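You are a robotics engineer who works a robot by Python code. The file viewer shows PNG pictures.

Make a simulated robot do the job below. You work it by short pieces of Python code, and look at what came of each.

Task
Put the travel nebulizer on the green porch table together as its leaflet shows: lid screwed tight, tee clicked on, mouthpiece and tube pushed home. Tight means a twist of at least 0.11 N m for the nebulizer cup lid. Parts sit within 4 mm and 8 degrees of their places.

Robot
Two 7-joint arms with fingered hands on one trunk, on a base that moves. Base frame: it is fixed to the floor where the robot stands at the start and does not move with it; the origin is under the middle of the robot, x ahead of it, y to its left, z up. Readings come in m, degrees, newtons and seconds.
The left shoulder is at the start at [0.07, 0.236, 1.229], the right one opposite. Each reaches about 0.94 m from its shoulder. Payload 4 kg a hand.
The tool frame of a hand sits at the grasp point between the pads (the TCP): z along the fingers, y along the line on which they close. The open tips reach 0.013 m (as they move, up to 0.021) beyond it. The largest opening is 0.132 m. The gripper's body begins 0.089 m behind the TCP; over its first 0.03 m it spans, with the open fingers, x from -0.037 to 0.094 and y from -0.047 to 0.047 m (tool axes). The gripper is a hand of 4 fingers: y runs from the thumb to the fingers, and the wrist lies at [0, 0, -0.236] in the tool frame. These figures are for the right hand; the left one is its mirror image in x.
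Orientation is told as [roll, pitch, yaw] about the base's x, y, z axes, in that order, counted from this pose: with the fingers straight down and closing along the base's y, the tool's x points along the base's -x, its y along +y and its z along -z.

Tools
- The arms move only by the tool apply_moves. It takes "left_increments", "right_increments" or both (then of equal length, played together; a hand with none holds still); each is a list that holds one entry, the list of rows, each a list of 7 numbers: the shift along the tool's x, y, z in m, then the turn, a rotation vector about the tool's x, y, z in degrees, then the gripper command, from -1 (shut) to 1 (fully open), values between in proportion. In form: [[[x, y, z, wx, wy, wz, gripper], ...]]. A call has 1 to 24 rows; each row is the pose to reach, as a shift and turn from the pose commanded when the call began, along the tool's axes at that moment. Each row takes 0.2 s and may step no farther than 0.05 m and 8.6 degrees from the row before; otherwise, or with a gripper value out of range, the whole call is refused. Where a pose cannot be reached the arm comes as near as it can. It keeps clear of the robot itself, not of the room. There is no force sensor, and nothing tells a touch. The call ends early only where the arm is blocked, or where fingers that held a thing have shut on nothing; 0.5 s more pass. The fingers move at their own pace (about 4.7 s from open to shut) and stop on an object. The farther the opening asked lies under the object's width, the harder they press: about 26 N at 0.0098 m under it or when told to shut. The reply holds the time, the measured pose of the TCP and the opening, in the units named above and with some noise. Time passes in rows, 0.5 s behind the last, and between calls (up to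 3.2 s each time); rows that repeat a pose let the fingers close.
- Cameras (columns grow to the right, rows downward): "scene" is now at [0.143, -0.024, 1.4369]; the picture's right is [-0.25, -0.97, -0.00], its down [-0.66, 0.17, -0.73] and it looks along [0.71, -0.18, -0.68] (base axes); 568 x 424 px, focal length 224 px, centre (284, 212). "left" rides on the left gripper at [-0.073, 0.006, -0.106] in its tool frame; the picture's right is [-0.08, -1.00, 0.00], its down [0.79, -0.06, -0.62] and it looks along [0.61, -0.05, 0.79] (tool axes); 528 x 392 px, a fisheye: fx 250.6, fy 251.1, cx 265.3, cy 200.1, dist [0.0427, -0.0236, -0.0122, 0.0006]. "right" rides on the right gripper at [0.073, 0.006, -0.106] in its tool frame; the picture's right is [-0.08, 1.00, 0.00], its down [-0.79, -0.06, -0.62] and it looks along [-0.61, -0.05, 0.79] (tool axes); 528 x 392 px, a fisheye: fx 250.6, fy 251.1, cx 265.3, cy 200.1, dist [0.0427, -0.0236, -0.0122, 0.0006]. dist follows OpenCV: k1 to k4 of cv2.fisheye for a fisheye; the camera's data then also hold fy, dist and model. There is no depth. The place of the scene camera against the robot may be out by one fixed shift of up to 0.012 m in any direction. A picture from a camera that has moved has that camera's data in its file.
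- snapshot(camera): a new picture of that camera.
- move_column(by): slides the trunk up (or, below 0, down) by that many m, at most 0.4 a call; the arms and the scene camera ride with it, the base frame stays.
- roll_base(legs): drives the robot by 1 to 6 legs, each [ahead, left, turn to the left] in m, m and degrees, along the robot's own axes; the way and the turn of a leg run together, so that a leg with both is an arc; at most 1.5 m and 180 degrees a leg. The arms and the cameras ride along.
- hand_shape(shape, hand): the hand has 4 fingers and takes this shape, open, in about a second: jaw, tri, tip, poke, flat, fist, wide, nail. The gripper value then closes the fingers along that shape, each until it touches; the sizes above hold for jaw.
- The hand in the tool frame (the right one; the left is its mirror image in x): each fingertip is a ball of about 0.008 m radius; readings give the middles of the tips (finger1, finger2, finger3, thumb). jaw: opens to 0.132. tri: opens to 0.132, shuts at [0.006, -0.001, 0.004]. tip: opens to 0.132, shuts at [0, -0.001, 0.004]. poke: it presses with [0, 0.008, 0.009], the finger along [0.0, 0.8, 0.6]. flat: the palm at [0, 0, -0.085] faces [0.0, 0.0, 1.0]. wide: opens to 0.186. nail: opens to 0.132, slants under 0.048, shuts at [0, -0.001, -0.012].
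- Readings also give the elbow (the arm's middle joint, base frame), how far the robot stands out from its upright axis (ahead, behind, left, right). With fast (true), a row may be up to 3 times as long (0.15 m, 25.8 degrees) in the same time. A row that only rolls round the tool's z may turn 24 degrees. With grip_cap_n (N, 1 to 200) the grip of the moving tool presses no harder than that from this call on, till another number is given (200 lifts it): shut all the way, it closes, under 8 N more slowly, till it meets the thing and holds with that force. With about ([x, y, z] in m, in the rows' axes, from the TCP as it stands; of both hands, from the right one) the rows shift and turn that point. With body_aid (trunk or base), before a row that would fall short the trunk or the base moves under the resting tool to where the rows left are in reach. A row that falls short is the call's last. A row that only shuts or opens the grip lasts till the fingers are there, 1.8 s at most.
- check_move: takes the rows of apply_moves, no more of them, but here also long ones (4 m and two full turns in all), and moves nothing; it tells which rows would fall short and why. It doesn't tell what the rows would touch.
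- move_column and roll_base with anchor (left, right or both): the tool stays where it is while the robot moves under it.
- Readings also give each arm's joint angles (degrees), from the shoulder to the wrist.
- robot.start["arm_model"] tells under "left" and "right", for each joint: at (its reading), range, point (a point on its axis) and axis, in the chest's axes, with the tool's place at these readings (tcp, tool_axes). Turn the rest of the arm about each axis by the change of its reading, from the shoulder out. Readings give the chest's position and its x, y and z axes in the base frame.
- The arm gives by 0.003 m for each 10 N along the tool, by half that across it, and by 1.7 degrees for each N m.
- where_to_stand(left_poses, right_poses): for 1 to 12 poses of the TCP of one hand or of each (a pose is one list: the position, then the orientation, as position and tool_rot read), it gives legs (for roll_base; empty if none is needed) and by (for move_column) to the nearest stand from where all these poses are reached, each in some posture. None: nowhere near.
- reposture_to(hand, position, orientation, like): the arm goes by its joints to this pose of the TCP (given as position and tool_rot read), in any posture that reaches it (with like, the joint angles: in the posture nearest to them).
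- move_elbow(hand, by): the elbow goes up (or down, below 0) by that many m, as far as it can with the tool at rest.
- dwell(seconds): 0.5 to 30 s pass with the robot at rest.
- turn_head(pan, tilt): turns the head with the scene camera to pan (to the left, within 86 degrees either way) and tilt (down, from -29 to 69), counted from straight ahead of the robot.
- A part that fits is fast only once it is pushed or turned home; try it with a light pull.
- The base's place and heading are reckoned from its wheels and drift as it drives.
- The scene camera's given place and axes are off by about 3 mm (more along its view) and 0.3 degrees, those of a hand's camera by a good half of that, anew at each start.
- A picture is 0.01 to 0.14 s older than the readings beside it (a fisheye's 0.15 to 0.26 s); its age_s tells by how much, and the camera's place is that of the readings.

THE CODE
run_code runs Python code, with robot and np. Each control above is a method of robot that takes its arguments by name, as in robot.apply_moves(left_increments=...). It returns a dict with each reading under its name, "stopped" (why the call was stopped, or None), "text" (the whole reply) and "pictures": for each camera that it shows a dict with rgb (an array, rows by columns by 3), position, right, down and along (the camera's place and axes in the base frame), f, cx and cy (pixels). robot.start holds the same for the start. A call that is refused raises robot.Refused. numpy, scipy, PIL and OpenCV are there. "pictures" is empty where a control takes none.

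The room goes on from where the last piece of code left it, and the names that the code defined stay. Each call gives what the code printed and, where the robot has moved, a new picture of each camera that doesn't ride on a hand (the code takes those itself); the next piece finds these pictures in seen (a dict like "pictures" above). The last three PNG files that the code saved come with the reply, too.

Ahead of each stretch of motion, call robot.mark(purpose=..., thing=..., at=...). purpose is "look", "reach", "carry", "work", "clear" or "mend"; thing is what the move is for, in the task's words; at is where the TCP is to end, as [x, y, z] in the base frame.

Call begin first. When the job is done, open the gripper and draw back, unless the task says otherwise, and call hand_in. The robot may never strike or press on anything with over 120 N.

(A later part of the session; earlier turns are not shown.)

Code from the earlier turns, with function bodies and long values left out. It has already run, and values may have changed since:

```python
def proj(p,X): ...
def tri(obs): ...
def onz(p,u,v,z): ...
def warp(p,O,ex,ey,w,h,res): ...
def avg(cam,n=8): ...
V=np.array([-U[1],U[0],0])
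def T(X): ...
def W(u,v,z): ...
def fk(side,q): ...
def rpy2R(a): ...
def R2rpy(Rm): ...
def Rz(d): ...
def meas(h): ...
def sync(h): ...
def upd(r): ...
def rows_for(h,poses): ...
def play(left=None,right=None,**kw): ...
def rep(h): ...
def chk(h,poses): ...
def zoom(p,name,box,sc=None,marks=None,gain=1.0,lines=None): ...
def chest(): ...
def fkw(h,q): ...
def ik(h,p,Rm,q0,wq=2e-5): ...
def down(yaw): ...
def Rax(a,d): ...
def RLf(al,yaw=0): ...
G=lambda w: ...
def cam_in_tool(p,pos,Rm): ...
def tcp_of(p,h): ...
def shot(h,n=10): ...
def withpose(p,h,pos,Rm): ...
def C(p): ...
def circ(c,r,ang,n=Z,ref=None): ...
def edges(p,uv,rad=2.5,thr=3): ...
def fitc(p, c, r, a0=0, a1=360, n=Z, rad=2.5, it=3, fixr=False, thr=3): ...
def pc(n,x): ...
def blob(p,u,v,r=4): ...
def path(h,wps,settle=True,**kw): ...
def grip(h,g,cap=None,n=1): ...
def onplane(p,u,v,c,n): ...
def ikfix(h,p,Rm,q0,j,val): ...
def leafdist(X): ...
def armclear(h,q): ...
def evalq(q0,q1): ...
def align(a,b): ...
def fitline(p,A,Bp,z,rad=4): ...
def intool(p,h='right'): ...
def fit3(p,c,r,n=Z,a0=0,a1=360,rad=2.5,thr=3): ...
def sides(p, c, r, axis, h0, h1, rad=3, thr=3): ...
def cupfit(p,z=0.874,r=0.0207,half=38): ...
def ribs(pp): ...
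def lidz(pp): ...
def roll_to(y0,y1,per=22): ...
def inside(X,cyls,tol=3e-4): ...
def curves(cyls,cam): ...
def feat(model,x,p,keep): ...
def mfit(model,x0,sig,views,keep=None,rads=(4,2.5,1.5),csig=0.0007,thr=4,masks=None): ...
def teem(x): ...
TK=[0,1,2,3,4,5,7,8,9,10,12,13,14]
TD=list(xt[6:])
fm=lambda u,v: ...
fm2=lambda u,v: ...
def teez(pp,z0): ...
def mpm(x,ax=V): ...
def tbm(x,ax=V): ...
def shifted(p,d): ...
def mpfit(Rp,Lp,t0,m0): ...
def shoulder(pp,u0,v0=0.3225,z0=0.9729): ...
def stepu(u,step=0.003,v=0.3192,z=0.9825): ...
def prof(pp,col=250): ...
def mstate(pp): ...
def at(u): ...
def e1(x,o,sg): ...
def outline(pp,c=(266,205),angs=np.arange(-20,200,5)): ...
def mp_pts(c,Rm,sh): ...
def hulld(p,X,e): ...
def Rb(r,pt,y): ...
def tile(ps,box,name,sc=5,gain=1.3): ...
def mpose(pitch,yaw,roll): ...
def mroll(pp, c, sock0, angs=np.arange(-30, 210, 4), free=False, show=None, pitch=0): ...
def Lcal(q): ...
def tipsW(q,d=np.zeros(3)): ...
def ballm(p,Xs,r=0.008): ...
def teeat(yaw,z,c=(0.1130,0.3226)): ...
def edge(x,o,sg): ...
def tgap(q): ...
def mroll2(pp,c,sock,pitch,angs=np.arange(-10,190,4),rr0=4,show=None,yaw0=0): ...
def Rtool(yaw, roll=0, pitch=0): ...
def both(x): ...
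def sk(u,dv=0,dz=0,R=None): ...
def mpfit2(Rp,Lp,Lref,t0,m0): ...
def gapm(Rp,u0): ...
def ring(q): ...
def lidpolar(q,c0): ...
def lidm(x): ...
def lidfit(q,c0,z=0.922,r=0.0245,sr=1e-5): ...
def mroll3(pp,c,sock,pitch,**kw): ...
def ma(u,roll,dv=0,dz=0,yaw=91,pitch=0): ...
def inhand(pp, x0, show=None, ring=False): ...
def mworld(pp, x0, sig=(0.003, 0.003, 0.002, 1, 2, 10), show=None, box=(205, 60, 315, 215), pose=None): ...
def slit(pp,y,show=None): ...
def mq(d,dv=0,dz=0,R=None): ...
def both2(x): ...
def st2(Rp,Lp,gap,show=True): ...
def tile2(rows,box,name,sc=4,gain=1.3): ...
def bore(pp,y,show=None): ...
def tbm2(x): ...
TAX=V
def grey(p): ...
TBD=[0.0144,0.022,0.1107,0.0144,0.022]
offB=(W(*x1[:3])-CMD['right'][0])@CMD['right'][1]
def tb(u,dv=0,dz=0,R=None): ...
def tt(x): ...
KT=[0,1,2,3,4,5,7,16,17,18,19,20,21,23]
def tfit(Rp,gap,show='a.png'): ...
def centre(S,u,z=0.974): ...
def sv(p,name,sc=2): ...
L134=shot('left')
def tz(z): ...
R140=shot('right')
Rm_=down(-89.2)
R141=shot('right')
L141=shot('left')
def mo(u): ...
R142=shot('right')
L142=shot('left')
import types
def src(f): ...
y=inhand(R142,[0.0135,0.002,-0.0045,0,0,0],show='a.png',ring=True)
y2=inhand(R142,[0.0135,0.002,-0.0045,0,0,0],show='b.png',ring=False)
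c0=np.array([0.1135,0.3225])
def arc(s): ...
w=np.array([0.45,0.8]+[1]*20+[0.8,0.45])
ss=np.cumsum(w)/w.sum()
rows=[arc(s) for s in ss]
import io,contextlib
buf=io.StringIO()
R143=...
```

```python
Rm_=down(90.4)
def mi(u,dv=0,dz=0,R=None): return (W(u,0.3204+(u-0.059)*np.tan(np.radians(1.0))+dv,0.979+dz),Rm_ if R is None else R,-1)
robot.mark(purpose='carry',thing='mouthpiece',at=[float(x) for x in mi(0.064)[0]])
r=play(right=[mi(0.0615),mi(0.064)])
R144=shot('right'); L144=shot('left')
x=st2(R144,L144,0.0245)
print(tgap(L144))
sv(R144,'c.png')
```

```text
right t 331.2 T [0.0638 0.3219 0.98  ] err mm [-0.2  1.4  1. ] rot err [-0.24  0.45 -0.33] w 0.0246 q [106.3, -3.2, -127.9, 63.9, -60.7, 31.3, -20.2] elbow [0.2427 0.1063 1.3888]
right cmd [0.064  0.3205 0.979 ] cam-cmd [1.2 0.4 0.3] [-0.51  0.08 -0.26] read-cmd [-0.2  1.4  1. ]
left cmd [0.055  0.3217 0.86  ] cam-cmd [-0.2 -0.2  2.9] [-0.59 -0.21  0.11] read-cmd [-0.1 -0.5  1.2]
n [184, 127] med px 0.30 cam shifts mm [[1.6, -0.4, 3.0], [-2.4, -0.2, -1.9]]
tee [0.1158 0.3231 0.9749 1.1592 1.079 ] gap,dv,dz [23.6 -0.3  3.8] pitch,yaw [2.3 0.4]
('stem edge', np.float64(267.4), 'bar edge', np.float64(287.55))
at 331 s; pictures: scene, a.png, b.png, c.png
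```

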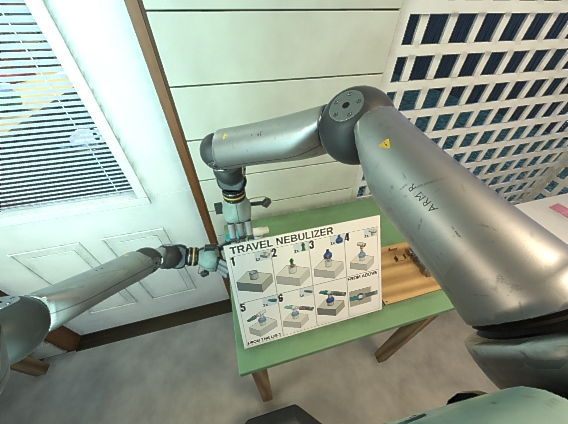

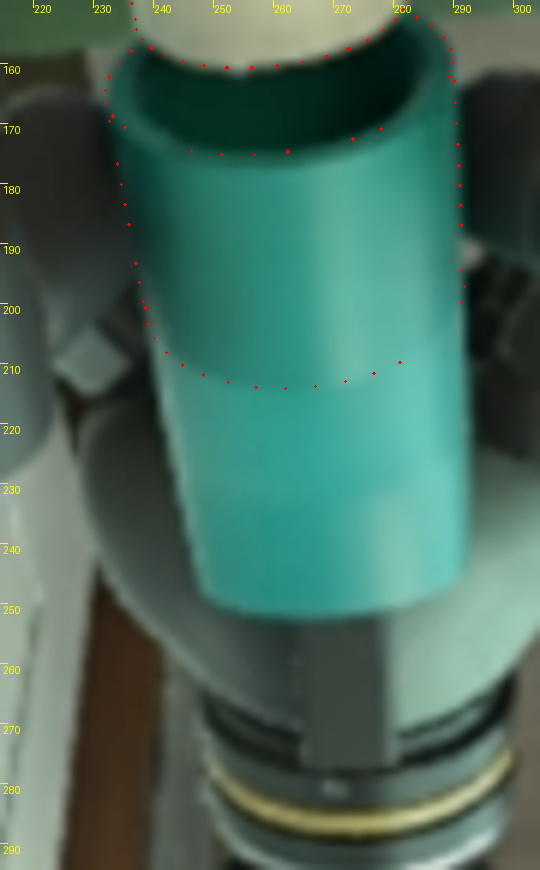

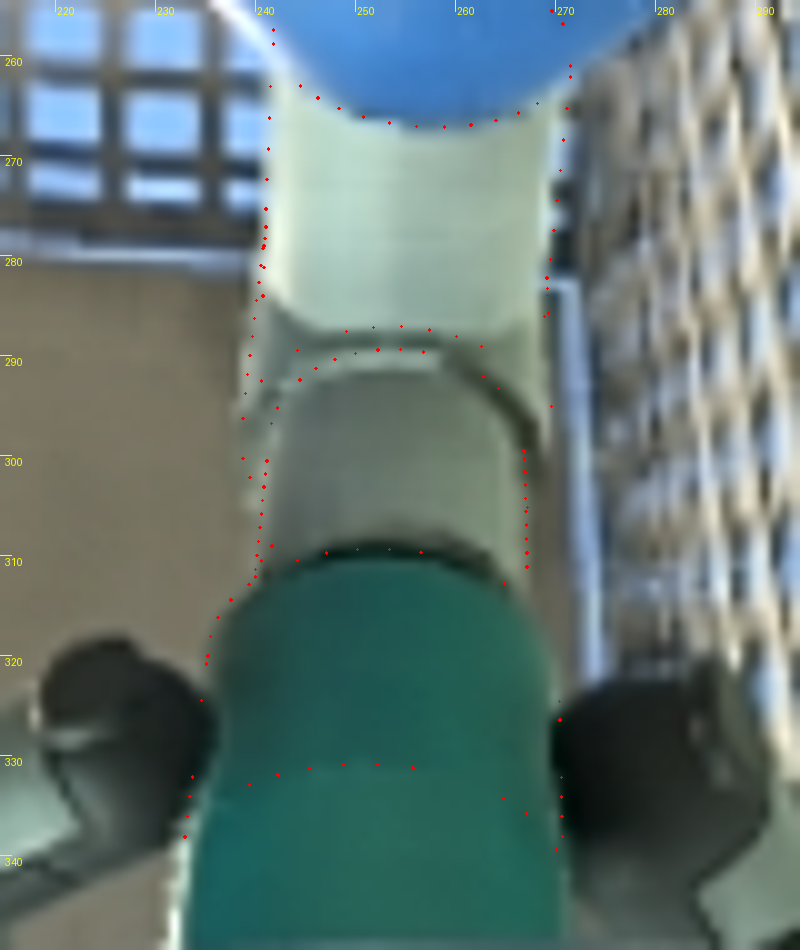

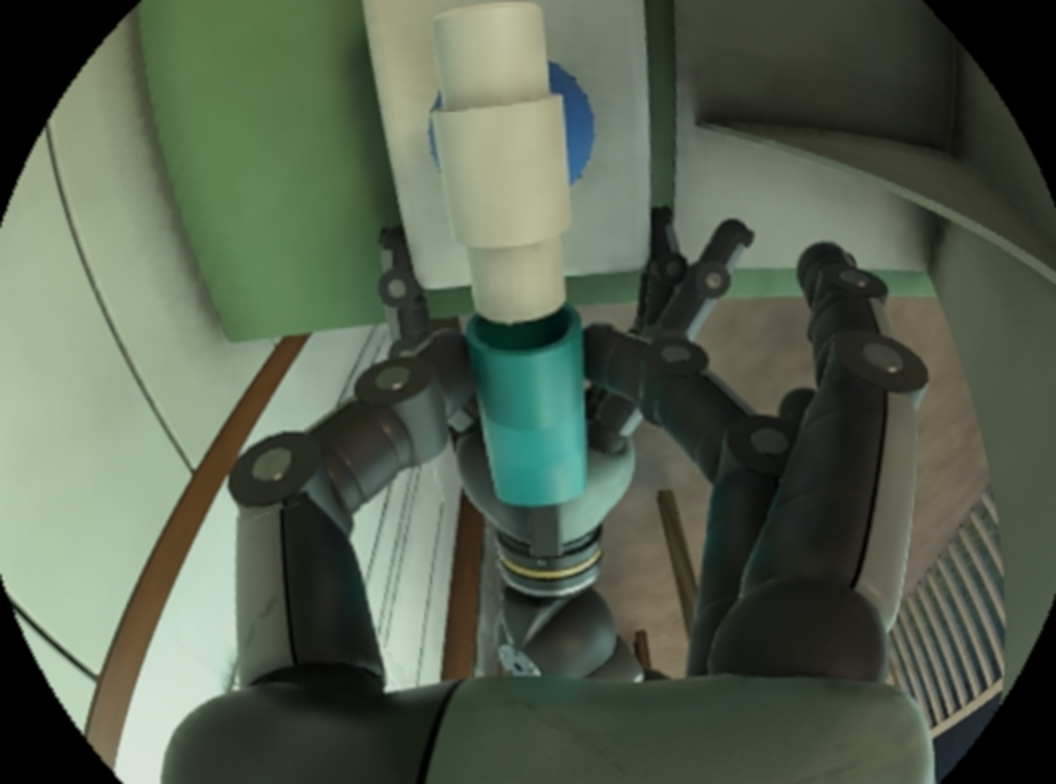

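```python
def teeonly(p,x0,yaw):
    f_=lambda x: teem([x[0],x[1],x[2],0,x[3],x[4]]+list(TD))
    rr=mfit(f_,list(x0)+[0,yaw],[.003,.003,.003,0.5,2],[C(p)],TK,csig=1e-5,rads=(6,3,2,1.2),thr=3)
    return rr
print(TD,TK)
for nm,p,x0 in (('R141',R141,(0.114,0.321,0.9735)),('R142',R142,(0.114,0.321,0.9735)),('R143',R143,(0.114,0.323,0.974)),('R144',R144,(0.114,0.323,0.974))):
    try:
        rr=teeonly(p,x0,1.0); x=rr[0] if isinstance(rr,tuple) else rr
        P=W(*x[:3]); print(nm,np.round(x,4),'in tool',np.round(p['cmd'][1].T@(P-p['cmd'][0]),4))
    except Exception as e: print(nm,e)
tile([R142,R143,R144],(205,0,310,190),'a.png',4,gain=1.0)
```

```text
[np.float64(0.013875226479459163), np.float64(0.011320143564376616), np.float64(0.014292542008223686), np.float64(0.03371963844999059), np.float64(0.013045767500914868), np.float64(0.03419017083443854)] [0, 1, 2, 3, 4, 5, 7, 8, 9, 10, 12, 13, 14]
n [125] med px 0.28 cam shifts mm [[-0.0, 0.0, -0.0]]
R141 [ 0.114   0.3208  0.9735 -0.3936  1.1783] in tool [ 0.0266 -0.0021  0.0045]
n [115] med px 0.11 cam shifts mm [[0.0, 0.0, -0.0]]
R142 [ 0.1137  0.321   0.9735 -0.0425  1.0031] in tool [ 0.0563 -0.002   0.0045]
n [105] med px 0.30 cam shifts mm [[-0.0, 0.0, 0.0]]
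R143 [0.1145 0.3228 0.9727 0.134  4.419 ] in tool [ 0.0555 -0.002   0.0063]
n [116] med px 0.21 cam shifts mm [[-0.0, -0.0, 0.0]]
R144 [0.1144 0.3235 0.9725 0.2731 1.2813] in tool [ 0.0505 -0.0027  0.0065]
at 331 s; pictures: a.png
```

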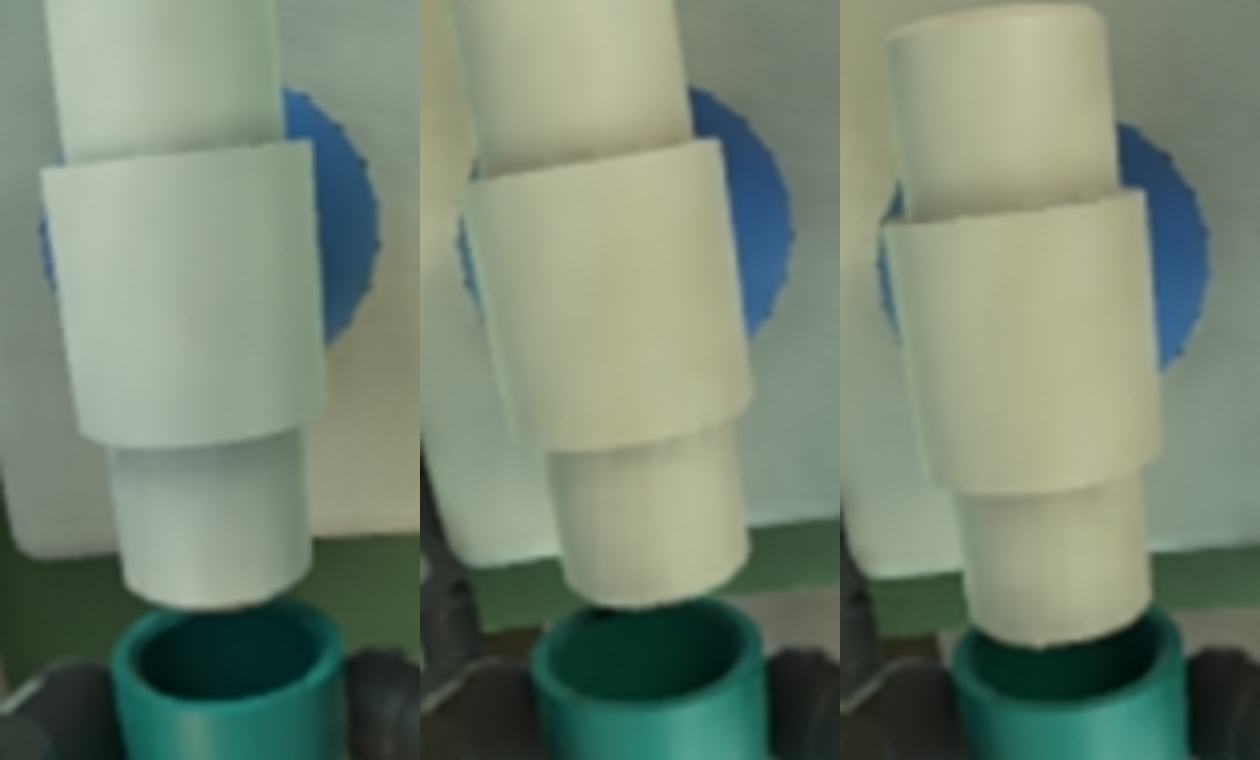

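```python
Rm_=down(90.7)
dv_,dz_=0.0006,-0.0021
robot.mark(purpose='work',thing='mouthpiece',at=[float(x) for x in mi(0.089,dv_,dz_)[0]])
r=play(right=[mi(u,dv_,dz_) for u in (0.0645,0.066,0.068,0.070,0.072,0.074,0.076,0.078)])
R145=shot('right'); L145=shot('left')
x=st2(R145,L145,0.0102)
print(tgap(L145))
def tin(p,x0=(0.114,0.323,0.9735)):
    rr=teeonly(p,x0,1.0); x=rr[0] if isinstance(rr,tuple) else rr
    P=W(*x[:3]); print('tee',np.round(x,4),'in tool',np.round(p['cmd'][1].T@(P-p['cmd'][0]),4)); return x
tin(R145)
mroll3(R145,(269,242),np.array([0.0115,0.002,-0.0045]),0.2)
sv(R145,'c.png')
```

```text
right t 333.3 T [0.0771 0.3221 0.978 ] err mm [-0.9  0.7  1.1] rot err [ 0.25  0.33 -0.13] w 0.0247 q [106.4, -0.9, -127.9, 66.2, -59.9, 29.7, -20.9] elbow [0.2627 0.1069 1.3887]
right cmd [0.078  0.3213 0.9769] cam-cmd [0.3 0.4 0.5] [-0.06  0.38 -0.2 ] read-cmd [-0.9  0.7  1.1]
left cmd [0.055  0.3217 0.86  ] cam-cmd [-0.2 -0.2  2.9] [-0.59 -0.2   0.12] read-cmd [-0.1 -0.5  1.2]
n [147, 123] med px 0.35 cam shifts mm [[0.1, -0.1, 1.3], [-0.3, -0.1, -1.0]]
tee [ 0.1149  0.3232  0.9746  0.9422 -1.1314] gap,dv,dz [11.2  0.1  0.8] pitch,yaw [2.8 1.1]
('stem edge', np.float64(267.3), 'bar edge', np.float64(287.55))
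n [114] med px 0.23 cam shifts mm [[-0.0, -0.0, -0.0]]
tee [ 0.1151  0.3233  0.974  -1.1597  1.006 ] in tool [ 0.0372 -0.0015  0.0029]
yaw,roll,L,a,b [0.5528 1.5218 0.0634 0.0151 0.0084] 13.0
at 333 s; pictures: scene, a.png, b.png, c.png
```

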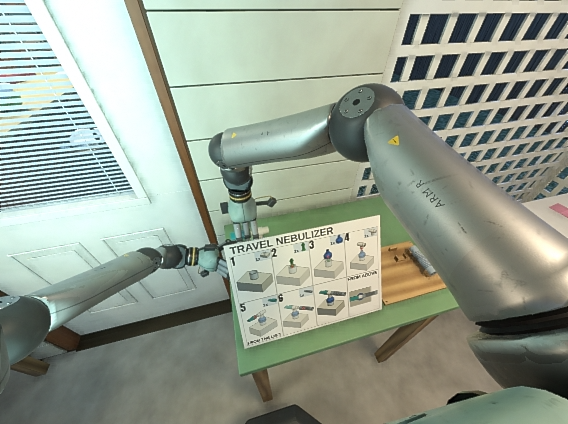

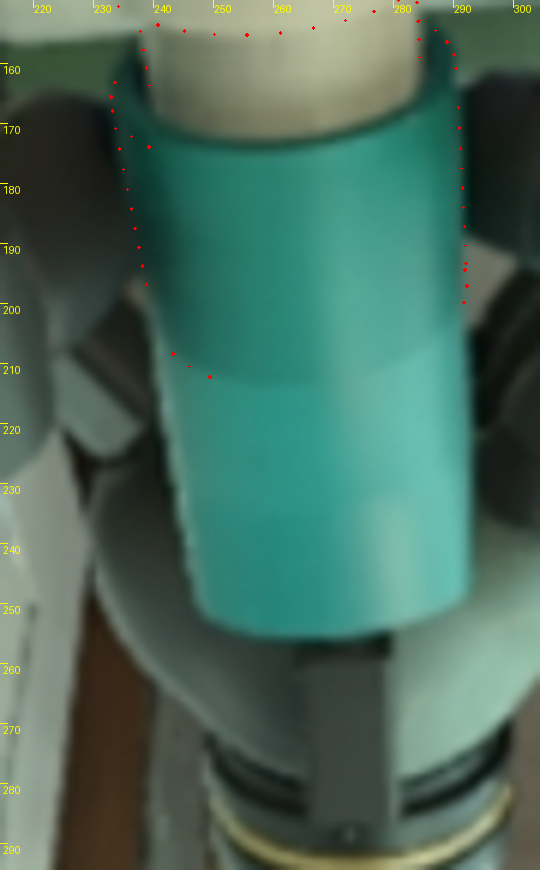

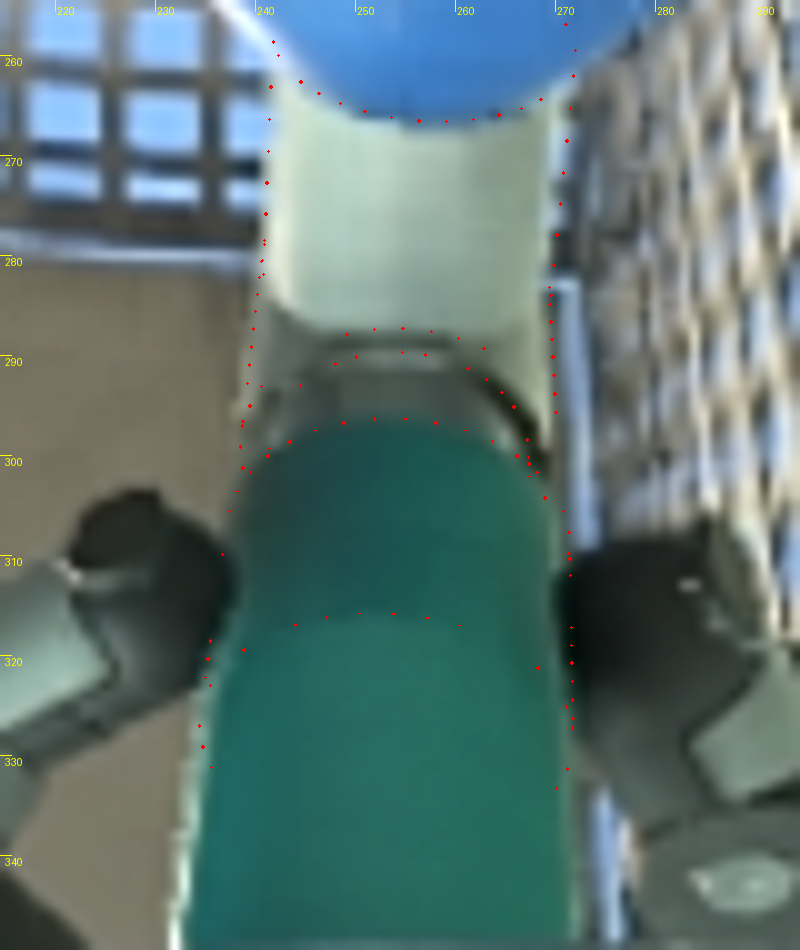

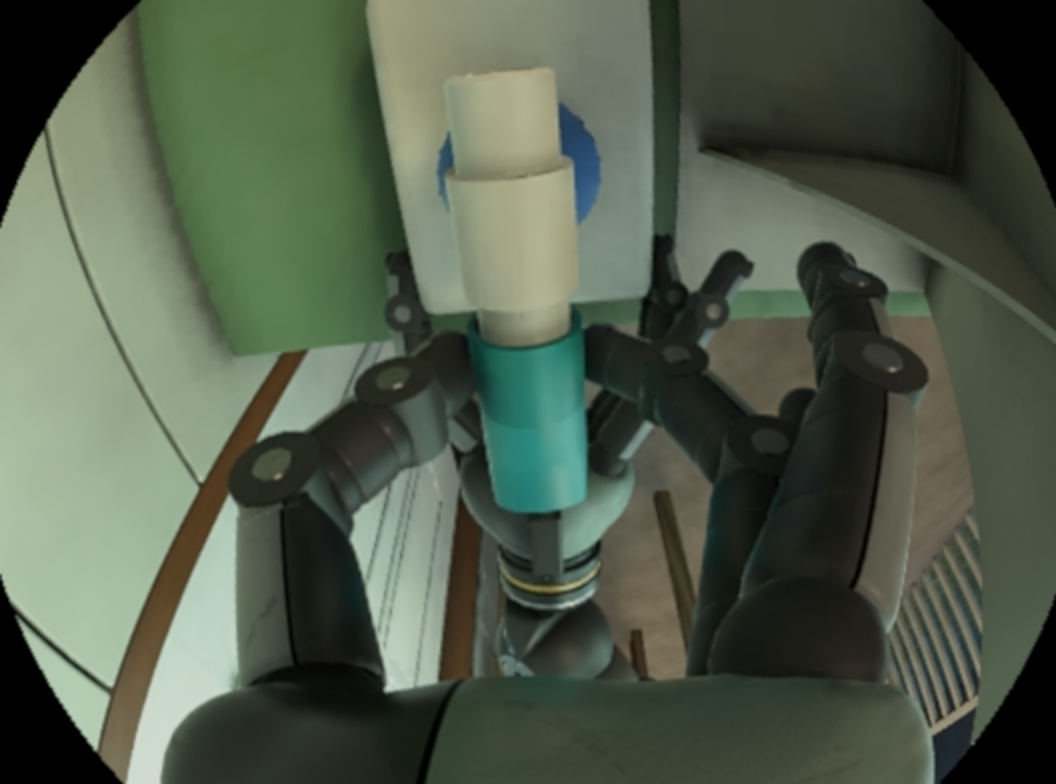

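```python
dv_=0.0004
r=play(right=[mi(u,dv_,dz_) for u in (0.080,0.082,0.084,0.086,0.0875,0.089,0.090)])
R146=shot('right'); L146=shot('left')
x=st2(R146,L146,0.0003)
print(tgap(L146),ring(L146))
tin(R146)
mroll3(R146,(269,244),np.array([0.0115,0.002,-0.0045]),0.2)
sv(R146,'c.png')
```

```text
right t 334.9 T [0.0869 0.3231 0.9771] err mm [-3.1  1.8  0.2] rot err [ 0.31  0.25 -0.03] w 0.0247 q [106.7, 0.8, -127.8, 67.8, -59.7, 29.0, -21.3] elbow [0.2701 0.102  1.3918]
right cmd [0.09   0.3213 0.9769] cam-cmd [-1.3  1.7 -0.6] [-0.04  0.43 -0.11] read-cmd [-3.1  1.8  0.2]
left cmd [0.055  0.3217 0.86  ] cam-cmd [-0.2 -0.2  3.1] [-0.59 -0.23  0.1 ] read-cmd [-0.1 -0.5  1.3]
n [69, 107] med px 0.33 cam shifts mm [[0.1, 0.2, 0.5], [-0.3, -0.4, -0.5]]
tee [ 0.1148  0.3227  0.9754  1.5486 -0.2248] gap,dv,dz [ 2.1  0.7 -0.5] pitch,yaw [0.3 1.1]
('stem edge', np.float64(266.95), 'bar edge', np.float64(287.9)) (np.float64(288.0), np.float64(306.15), np.float64(18.15))
n [117] med px 0.31 cam shifts mm [[-0.0, 0.0, 0.0]]
tee [0.1154 0.3229 0.9725 0.4482 1.2896] in tool [ 0.0254 -0.0013  0.0044]
yaw,roll,L,a,b [1.0083 1.8057 0.0619 0.0149 0.008 ] 9.2
at 335 s; pictures: scene, a.png, b.png, c.png
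```

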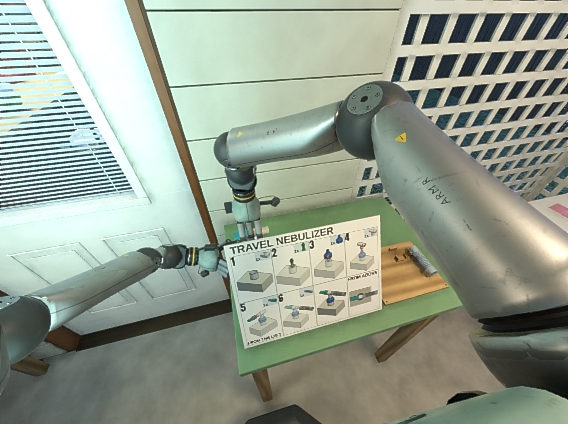

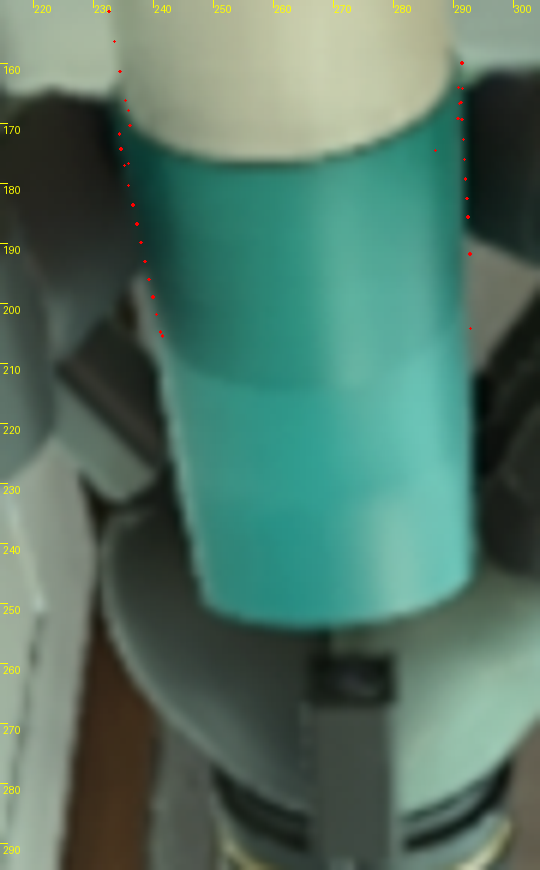

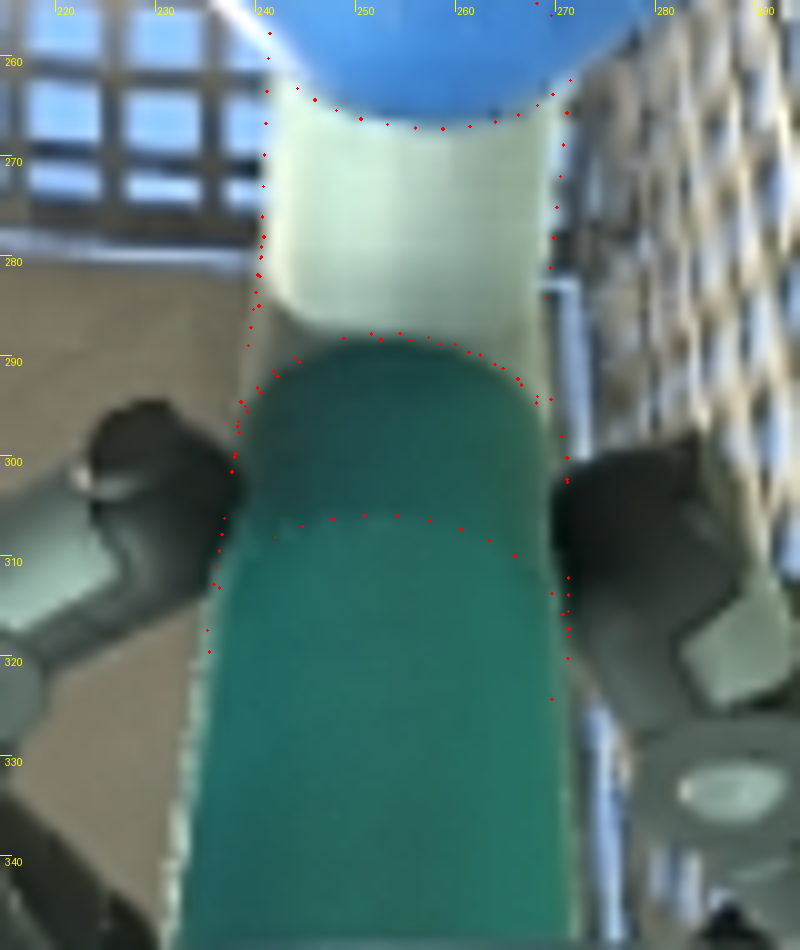

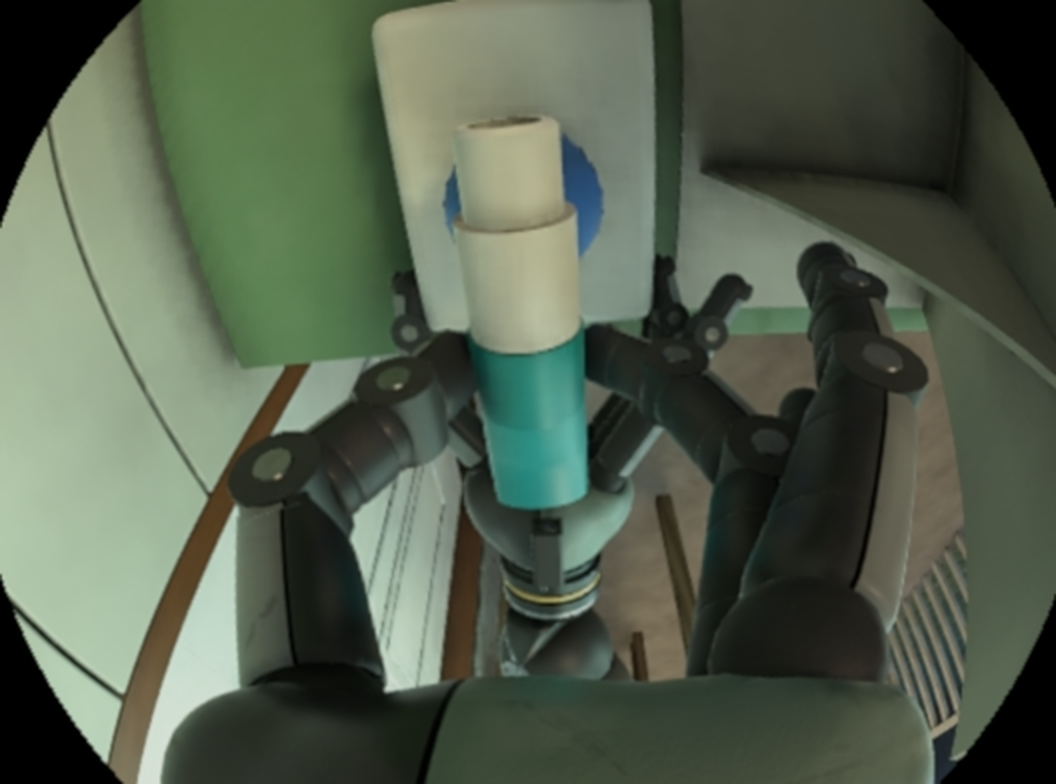

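```python
pn=mi(0.0885,dv_,dz_)[0]
robot.mark(purpose='clear',thing='mouthpiece',at=[float(x) for x in pn])
g=G(0.036)
r=play(right=[(pn,Rm_,-1),(pn,Rm_,g)])
R147=shot('right'); L147=shot('left')
print(tgap(L147),ring(L147))
tin(R147)
res=mfit(both,[0.114,0.323,0.9735,0,0,1,0.0,0,0,0],[.004,.002,.003,1,2,4,.002,1,1.5,.0003],[C(R147)],None,csig=1e-5,rads=(6,3,2,1.2),thr=3)
print(res[0] if isinstance(res,tuple) else res)
tile([R146,R147,R140],(215,150,310,265),'a.png',5,gain=1.1)
tile([L146,L147,L134],(220,260,290,355),'b.png',6,gain=1.3)
```

```text
right t 336.6 T [0.088  0.3219 0.9776] err mm [-0.5  0.6  0.7] rot err [ 0.31  0.25 -0.03] w 0.0363 q [106.7, 0.8, -127.8, 67.8, -59.8, 29.0, -21.2] elbow [0.2701 0.102  1.3918]
right cmd [0.0885 0.3213 0.9769] cam-cmd [ 0.8  1.5 -0.4] [-0.07  0.38 -0.19] read-cmd [-0.5  0.6  0.7]
left cmd [0.055  0.3217 0.86  ] cam-cmd [-0.2 -0.2  2.9] [-0.59 -0.2   0.12] read-cmd [-0.  -0.5  1.1]
('stem edge', np.float64(267.35), 'bar edge', np.float64(288.1)) (np.float64(288.2), np.float64(306.0), np.float64(17.8))
n [110] med px 0.44 cam shifts mm [[0.0, -0.0, -0.0]]
tee [0.1133 0.3231 0.9739 4.3935 1.3066] in tool [ 0.0248 -0.0015  0.003 ]
n [129] med px 0.35 cam shifts mm [[0.0, -0.0, 0.0]]
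[ 0.1124  0.3233  0.9727 -0.0026  1.696   0.9134 -0.0021  0.9302 -0.6998
  0.0026]
at 337 s; pictures: scene, a.png, b.png
```

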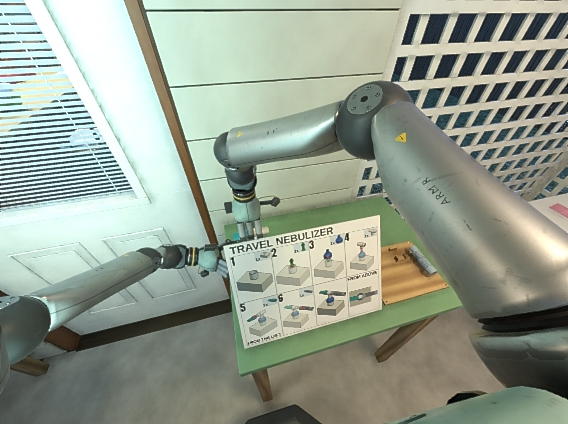

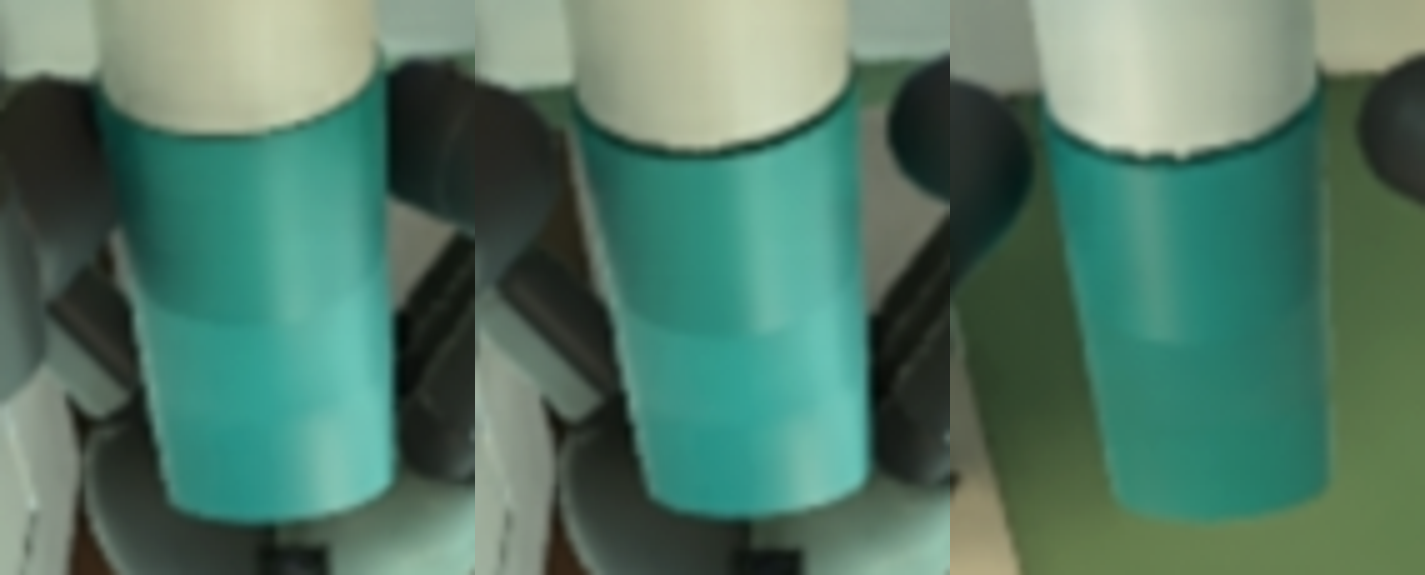

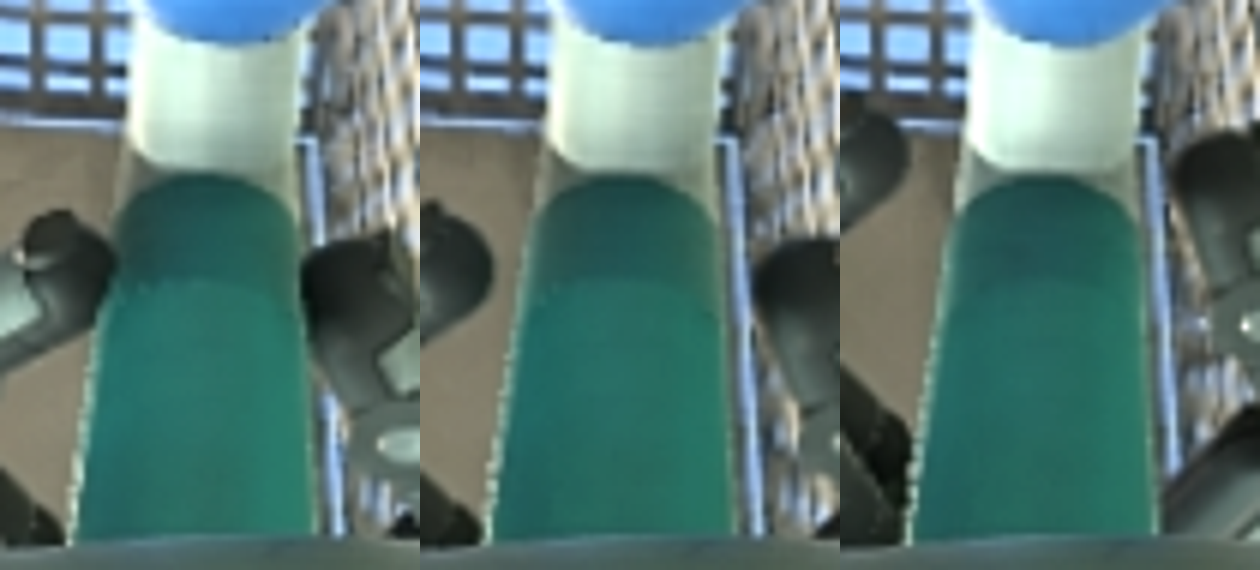

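```python
mroll3(R147,(269,243),np.array([0.0100,0.0018,-0.0045]),-1.5)
mroll3(R147,(269,243),np.array([0.0100,0.0018,-0.0045]),1.5)
from scipy.interpolate import CubicSpline, PchipInterpolator
def smooth(wps,n,g,ease=(0.3,0.6,0.85)):
    # wps: (u,v,z,yaw,weight of the leg in time)
    a=np.array(wps,float); t=np.cumsum(a[:,4]); t=(t-t[0])/(t[-1]-t[0])
    f_=PchipInterpolator(t,a[:,:4])
    w=np.array(list(ease)+[1]*(n-2*len(ease))+list(ease[::-1])); s=np.cumsum(w)/w.sum()
    q=f_(np.r_[0,s]); d=np.diff(q,axis=0)
    print('max step',np.linalg.norm(d[:,:3],axis=1).max().round(4),'max turn',np.abs(d[:,3]).max().round(2))
    return [(W(*x[:3]),down(x[3]),g) for x in q[1:]],q
rows,q=smooth([(0.0885,0.3213,0.9769,90.7,0),(0.090,0.3225,1.003,90.7,0.07),(0.125,0.337,1.022,88,0.07),(0.30,0.345,1.02,62,0.175),(0.46,0.35,1.0,35,0.16),(0.575,0.305,0.96,14,0.13),(0.645,0.2,0.92,1.5,0.135),(0.6617,0.162,0.888,0.7,0.07)],24,g)
print(np.round(q,3))
chk('right',rows)
```

```text
yaw,roll,L,a,b [1.1006 0.8503 0.0614 0.0148 0.008 ] 11.0
yaw,roll,L,a,b [1.3266 0.6332 0.058  0.0144 0.008 ] 9.8
max step 0.0417 max turn 6.7
[[ 0.088  0.321  0.977 90.7  ]
 [ 0.089  0.321  0.982 90.7  ]
 [ 0.089  0.322  0.99  90.7  ]
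 [ 0.09   0.322  1.002 90.7  ]
 [ 0.101  0.329  1.015 89.905]
 [ 0.126  0.337  1.022 87.926]
 [ 0.155  0.34   1.022 84.445]
 [ 0.193  0.342  1.022 79.026]
 [ 0.234  0.343  1.021 72.533]
 [ 0.276  0.344  1.02  65.829]
 [ 0.315  0.346  1.019 59.651]
 [ 0.353  0.347  1.017 53.377]
 [ 0.391  0.349  1.012 46.91 ]
 [ 0.429  0.35   1.006 40.432]
 [ 0.465  0.35   0.999 34.11 ]
 [ 0.501  0.343  0.989 27.569]
 [ 0.536  0.329  0.977 21.096]
 [ 0.567  0.311  0.964 15.455]
 [ 0.592  0.289  0.952 10.859]
 [ 0.614  0.258  0.942  6.478]
 [ 0.632  0.225  0.931  3.053]
 [ 0.646  0.197  0.918  1.424]
 [ 0.655  0.179  0.905  0.922]
 [ 0.66   0.167  0.894  0.727]
 [ 0.662  0.162  0.888  0.7  ]]
every row is in reach
right fingertips at the last pose, as now bent (base frame): [[0.837, -0.468, 0.895], [0.901, -0.51, 0.88], [0.874, -0.441, 0.893], [0.935, -0.551, 0.882]]
at 337 s; pictures: scene
```

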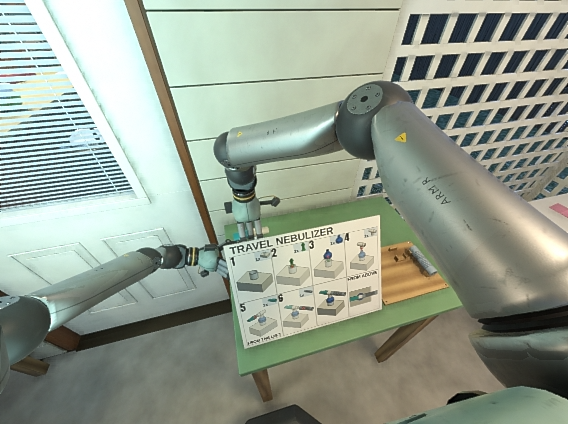

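```python
robot.mark(purpose='reach',thing='tube',at=[float(x) for x in W(0.6617,0.162,0.8558)])
r=play(right=rows)
r=play(right=[(W(0.6617,0.162,z),down(0.7),g) for z in (0.884,0.879,0.876)])
R148=shot('right'); L148=shot('left')
print(tgap(L148),ring(L148))
sv(R148,'a.png'); sv(L148,'b.png')
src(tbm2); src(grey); print(TBD); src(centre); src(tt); print(KT, offB)
```

```text
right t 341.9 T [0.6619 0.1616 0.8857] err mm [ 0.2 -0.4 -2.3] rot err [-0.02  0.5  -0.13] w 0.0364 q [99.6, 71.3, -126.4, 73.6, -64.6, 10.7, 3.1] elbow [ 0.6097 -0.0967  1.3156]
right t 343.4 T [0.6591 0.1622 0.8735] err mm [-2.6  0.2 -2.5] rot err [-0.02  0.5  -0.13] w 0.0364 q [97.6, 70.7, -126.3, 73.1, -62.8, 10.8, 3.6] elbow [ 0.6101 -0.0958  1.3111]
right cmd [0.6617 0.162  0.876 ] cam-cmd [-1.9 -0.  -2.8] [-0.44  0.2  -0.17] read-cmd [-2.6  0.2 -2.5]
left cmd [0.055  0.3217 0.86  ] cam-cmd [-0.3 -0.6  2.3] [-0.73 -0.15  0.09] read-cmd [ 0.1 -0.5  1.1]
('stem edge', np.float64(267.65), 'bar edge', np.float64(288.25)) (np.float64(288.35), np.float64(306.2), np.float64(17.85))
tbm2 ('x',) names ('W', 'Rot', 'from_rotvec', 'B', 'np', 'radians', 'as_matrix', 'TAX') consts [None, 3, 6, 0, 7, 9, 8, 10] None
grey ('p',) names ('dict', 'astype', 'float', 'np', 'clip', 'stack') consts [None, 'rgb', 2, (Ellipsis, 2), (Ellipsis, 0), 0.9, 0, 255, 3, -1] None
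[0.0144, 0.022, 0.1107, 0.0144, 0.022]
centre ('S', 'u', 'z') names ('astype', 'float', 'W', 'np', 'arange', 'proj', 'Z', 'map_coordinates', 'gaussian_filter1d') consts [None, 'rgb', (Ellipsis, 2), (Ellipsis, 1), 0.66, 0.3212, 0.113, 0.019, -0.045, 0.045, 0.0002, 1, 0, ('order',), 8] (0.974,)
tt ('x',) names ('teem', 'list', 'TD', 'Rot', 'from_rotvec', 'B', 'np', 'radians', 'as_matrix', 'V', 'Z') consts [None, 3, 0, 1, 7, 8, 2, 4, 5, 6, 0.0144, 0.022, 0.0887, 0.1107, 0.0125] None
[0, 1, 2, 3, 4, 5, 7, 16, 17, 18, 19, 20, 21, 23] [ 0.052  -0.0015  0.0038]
at 343 s; pictures: scene, a.png, b.png
```

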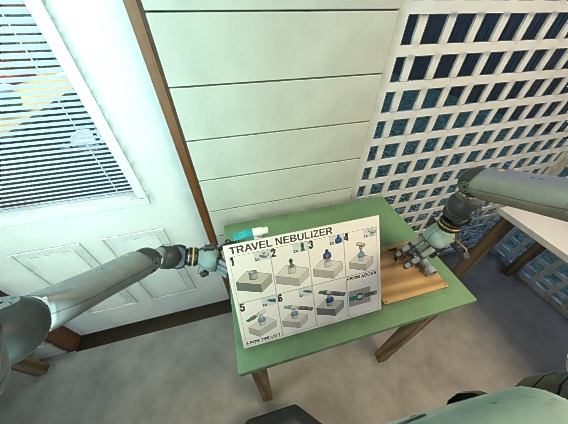

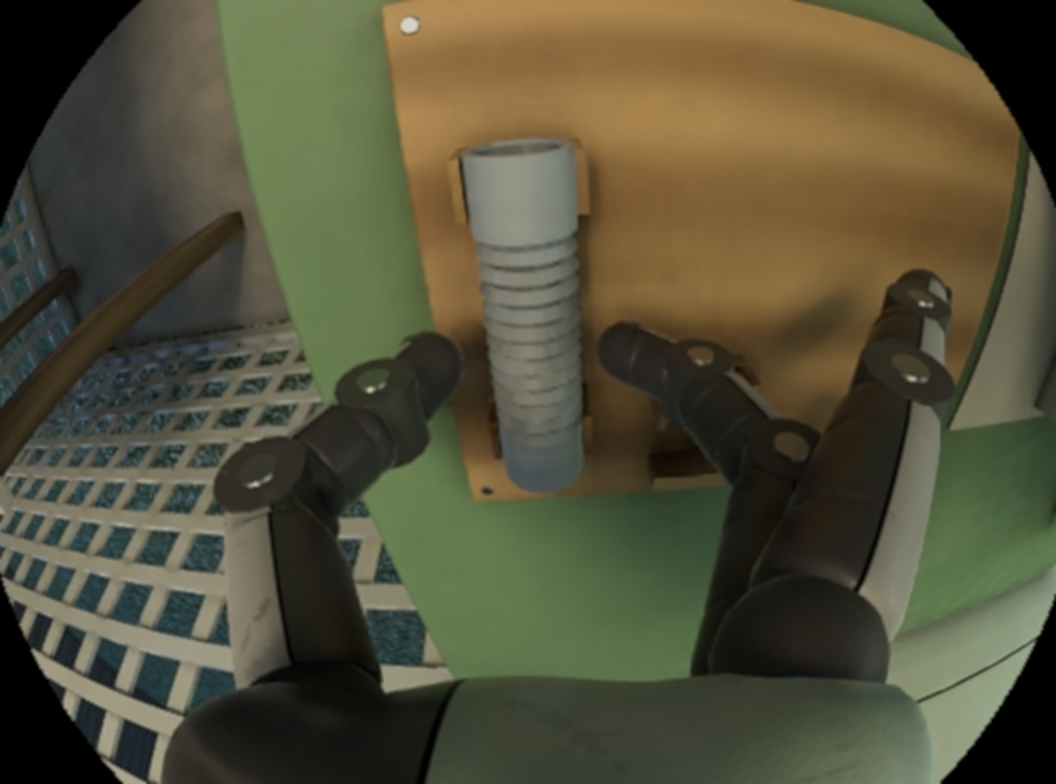

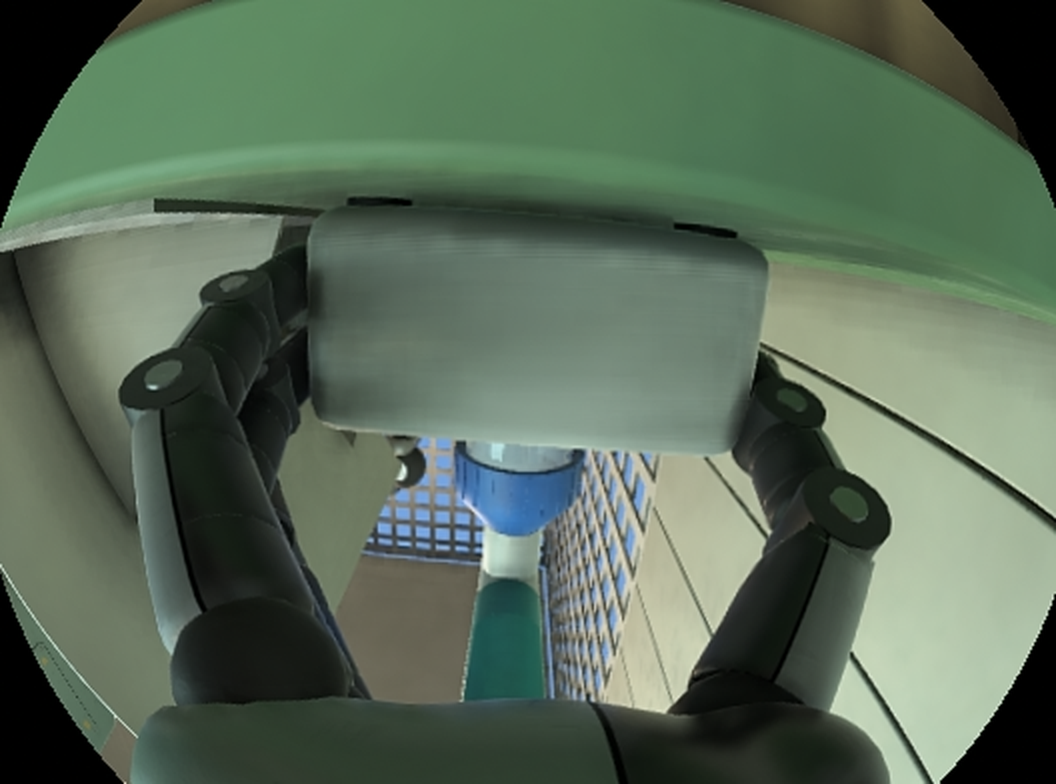

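```python
print(TAX, T(W(0,0,0)+TAX))
def tubefit(p,x0,ax,name='a.png',box=(205,40,320,270),sig=(.003,.004,.003,1,1,2)):
    global TAX
    TAX=ax
    f_=lambda x: tbm2(list(x)+list(TBD))
    rr=mfit(f_,list(x0),list(sig),[grey(C(p))],None,csig=1e-5,rads=(7,4,2,1.2),thr=3)
    x=rr[0]; P=W(*x[:3]); print('tube',np.round(x,4),'in tool',np.round(p['cmd'][1].T@(P-p['cmd'][0]),4))
    try:
        zoom(C(p),name,box,marks=rr[1][0][1])
    except Exception as e: print('zoom',e,type(rr[1]))
    return x
x=tubefit(R148,[0.6637,0.1103,0.852,0,0,0.7],V,sig=(.003,.004,.003,0.5,0.01,2))
```

```text
[0.779 0.627 0.   ] [-0.  1.  0.]
n [131] med px 0.20 cam shifts mm [[0.0, -0.0, 0.0]]
tube [0.6624 0.1107 0.8504 0.3346 0.     0.393 ] in tool [ 0.0513 -0.0001  0.0256]
at 343 s; pictures: a.png
```

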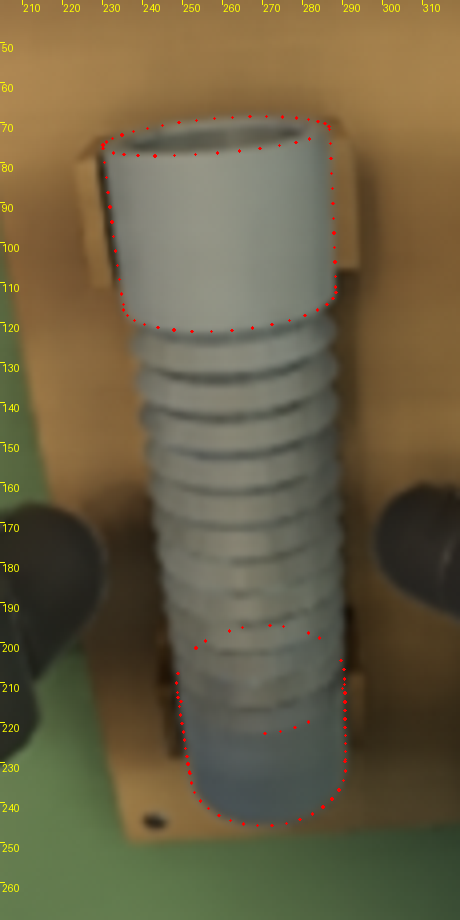

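```python
Rk=down(0.5)
robot.mark(purpose='reach',thing='tube',at=[float(x) for x in W(0.6609,0.162,0.8554)])
r=play(right=[(W(0.6609,0.162,z),Rk,g) for z in (0.871,0.864,0.858,0.8554)]+[(W(0.6609,0.162,0.8554),Rk,-1)],grip_cap_n=14)
R149=shot('right')
x=tubefit(R149,[0.6627,0.1107,0.851,0,0,0.5],V,sig=(.003,.004,.003,1,0.01,2),box=(205,40,320,290))
sv(R149,'b.png')
print(R149['tips'])
```

```text
right t 346.1 T [0.6594 0.1627 0.8521] err mm [-1.5  0.7 -3.3] rot err [-0.02  0.5   0.07] w 0.0239 q [94.1, 69.4, -126.1, 71.7, -59.6, 11.3, 4.2] elbow [ 0.6084 -0.0891  1.3052]
right cmd [0.6609 0.162  0.8554] cam-cmd [-1.2  0.6 -4. ] [-0.47  0.26 -0.03] read-cmd [-1.5  0.7 -3.3]
n [132] med px 0.26 cam shifts mm [[-0.0, 0.0, -0.0]]
tube [0.6641 0.1096 0.8514 0.3587 0.     0.403 ] in tool [ 0.0524 -0.0027  0.004 ]
[[ 0.0232  0.0912 -0.0025]
 [-0.0006  0.0171  0.0053]
 [-0.0228  0.0938 -0.0052]
 [-0.0004 -0.0227  0.0034]]
at 346 s; pictures: scene, a.png, b.png
```

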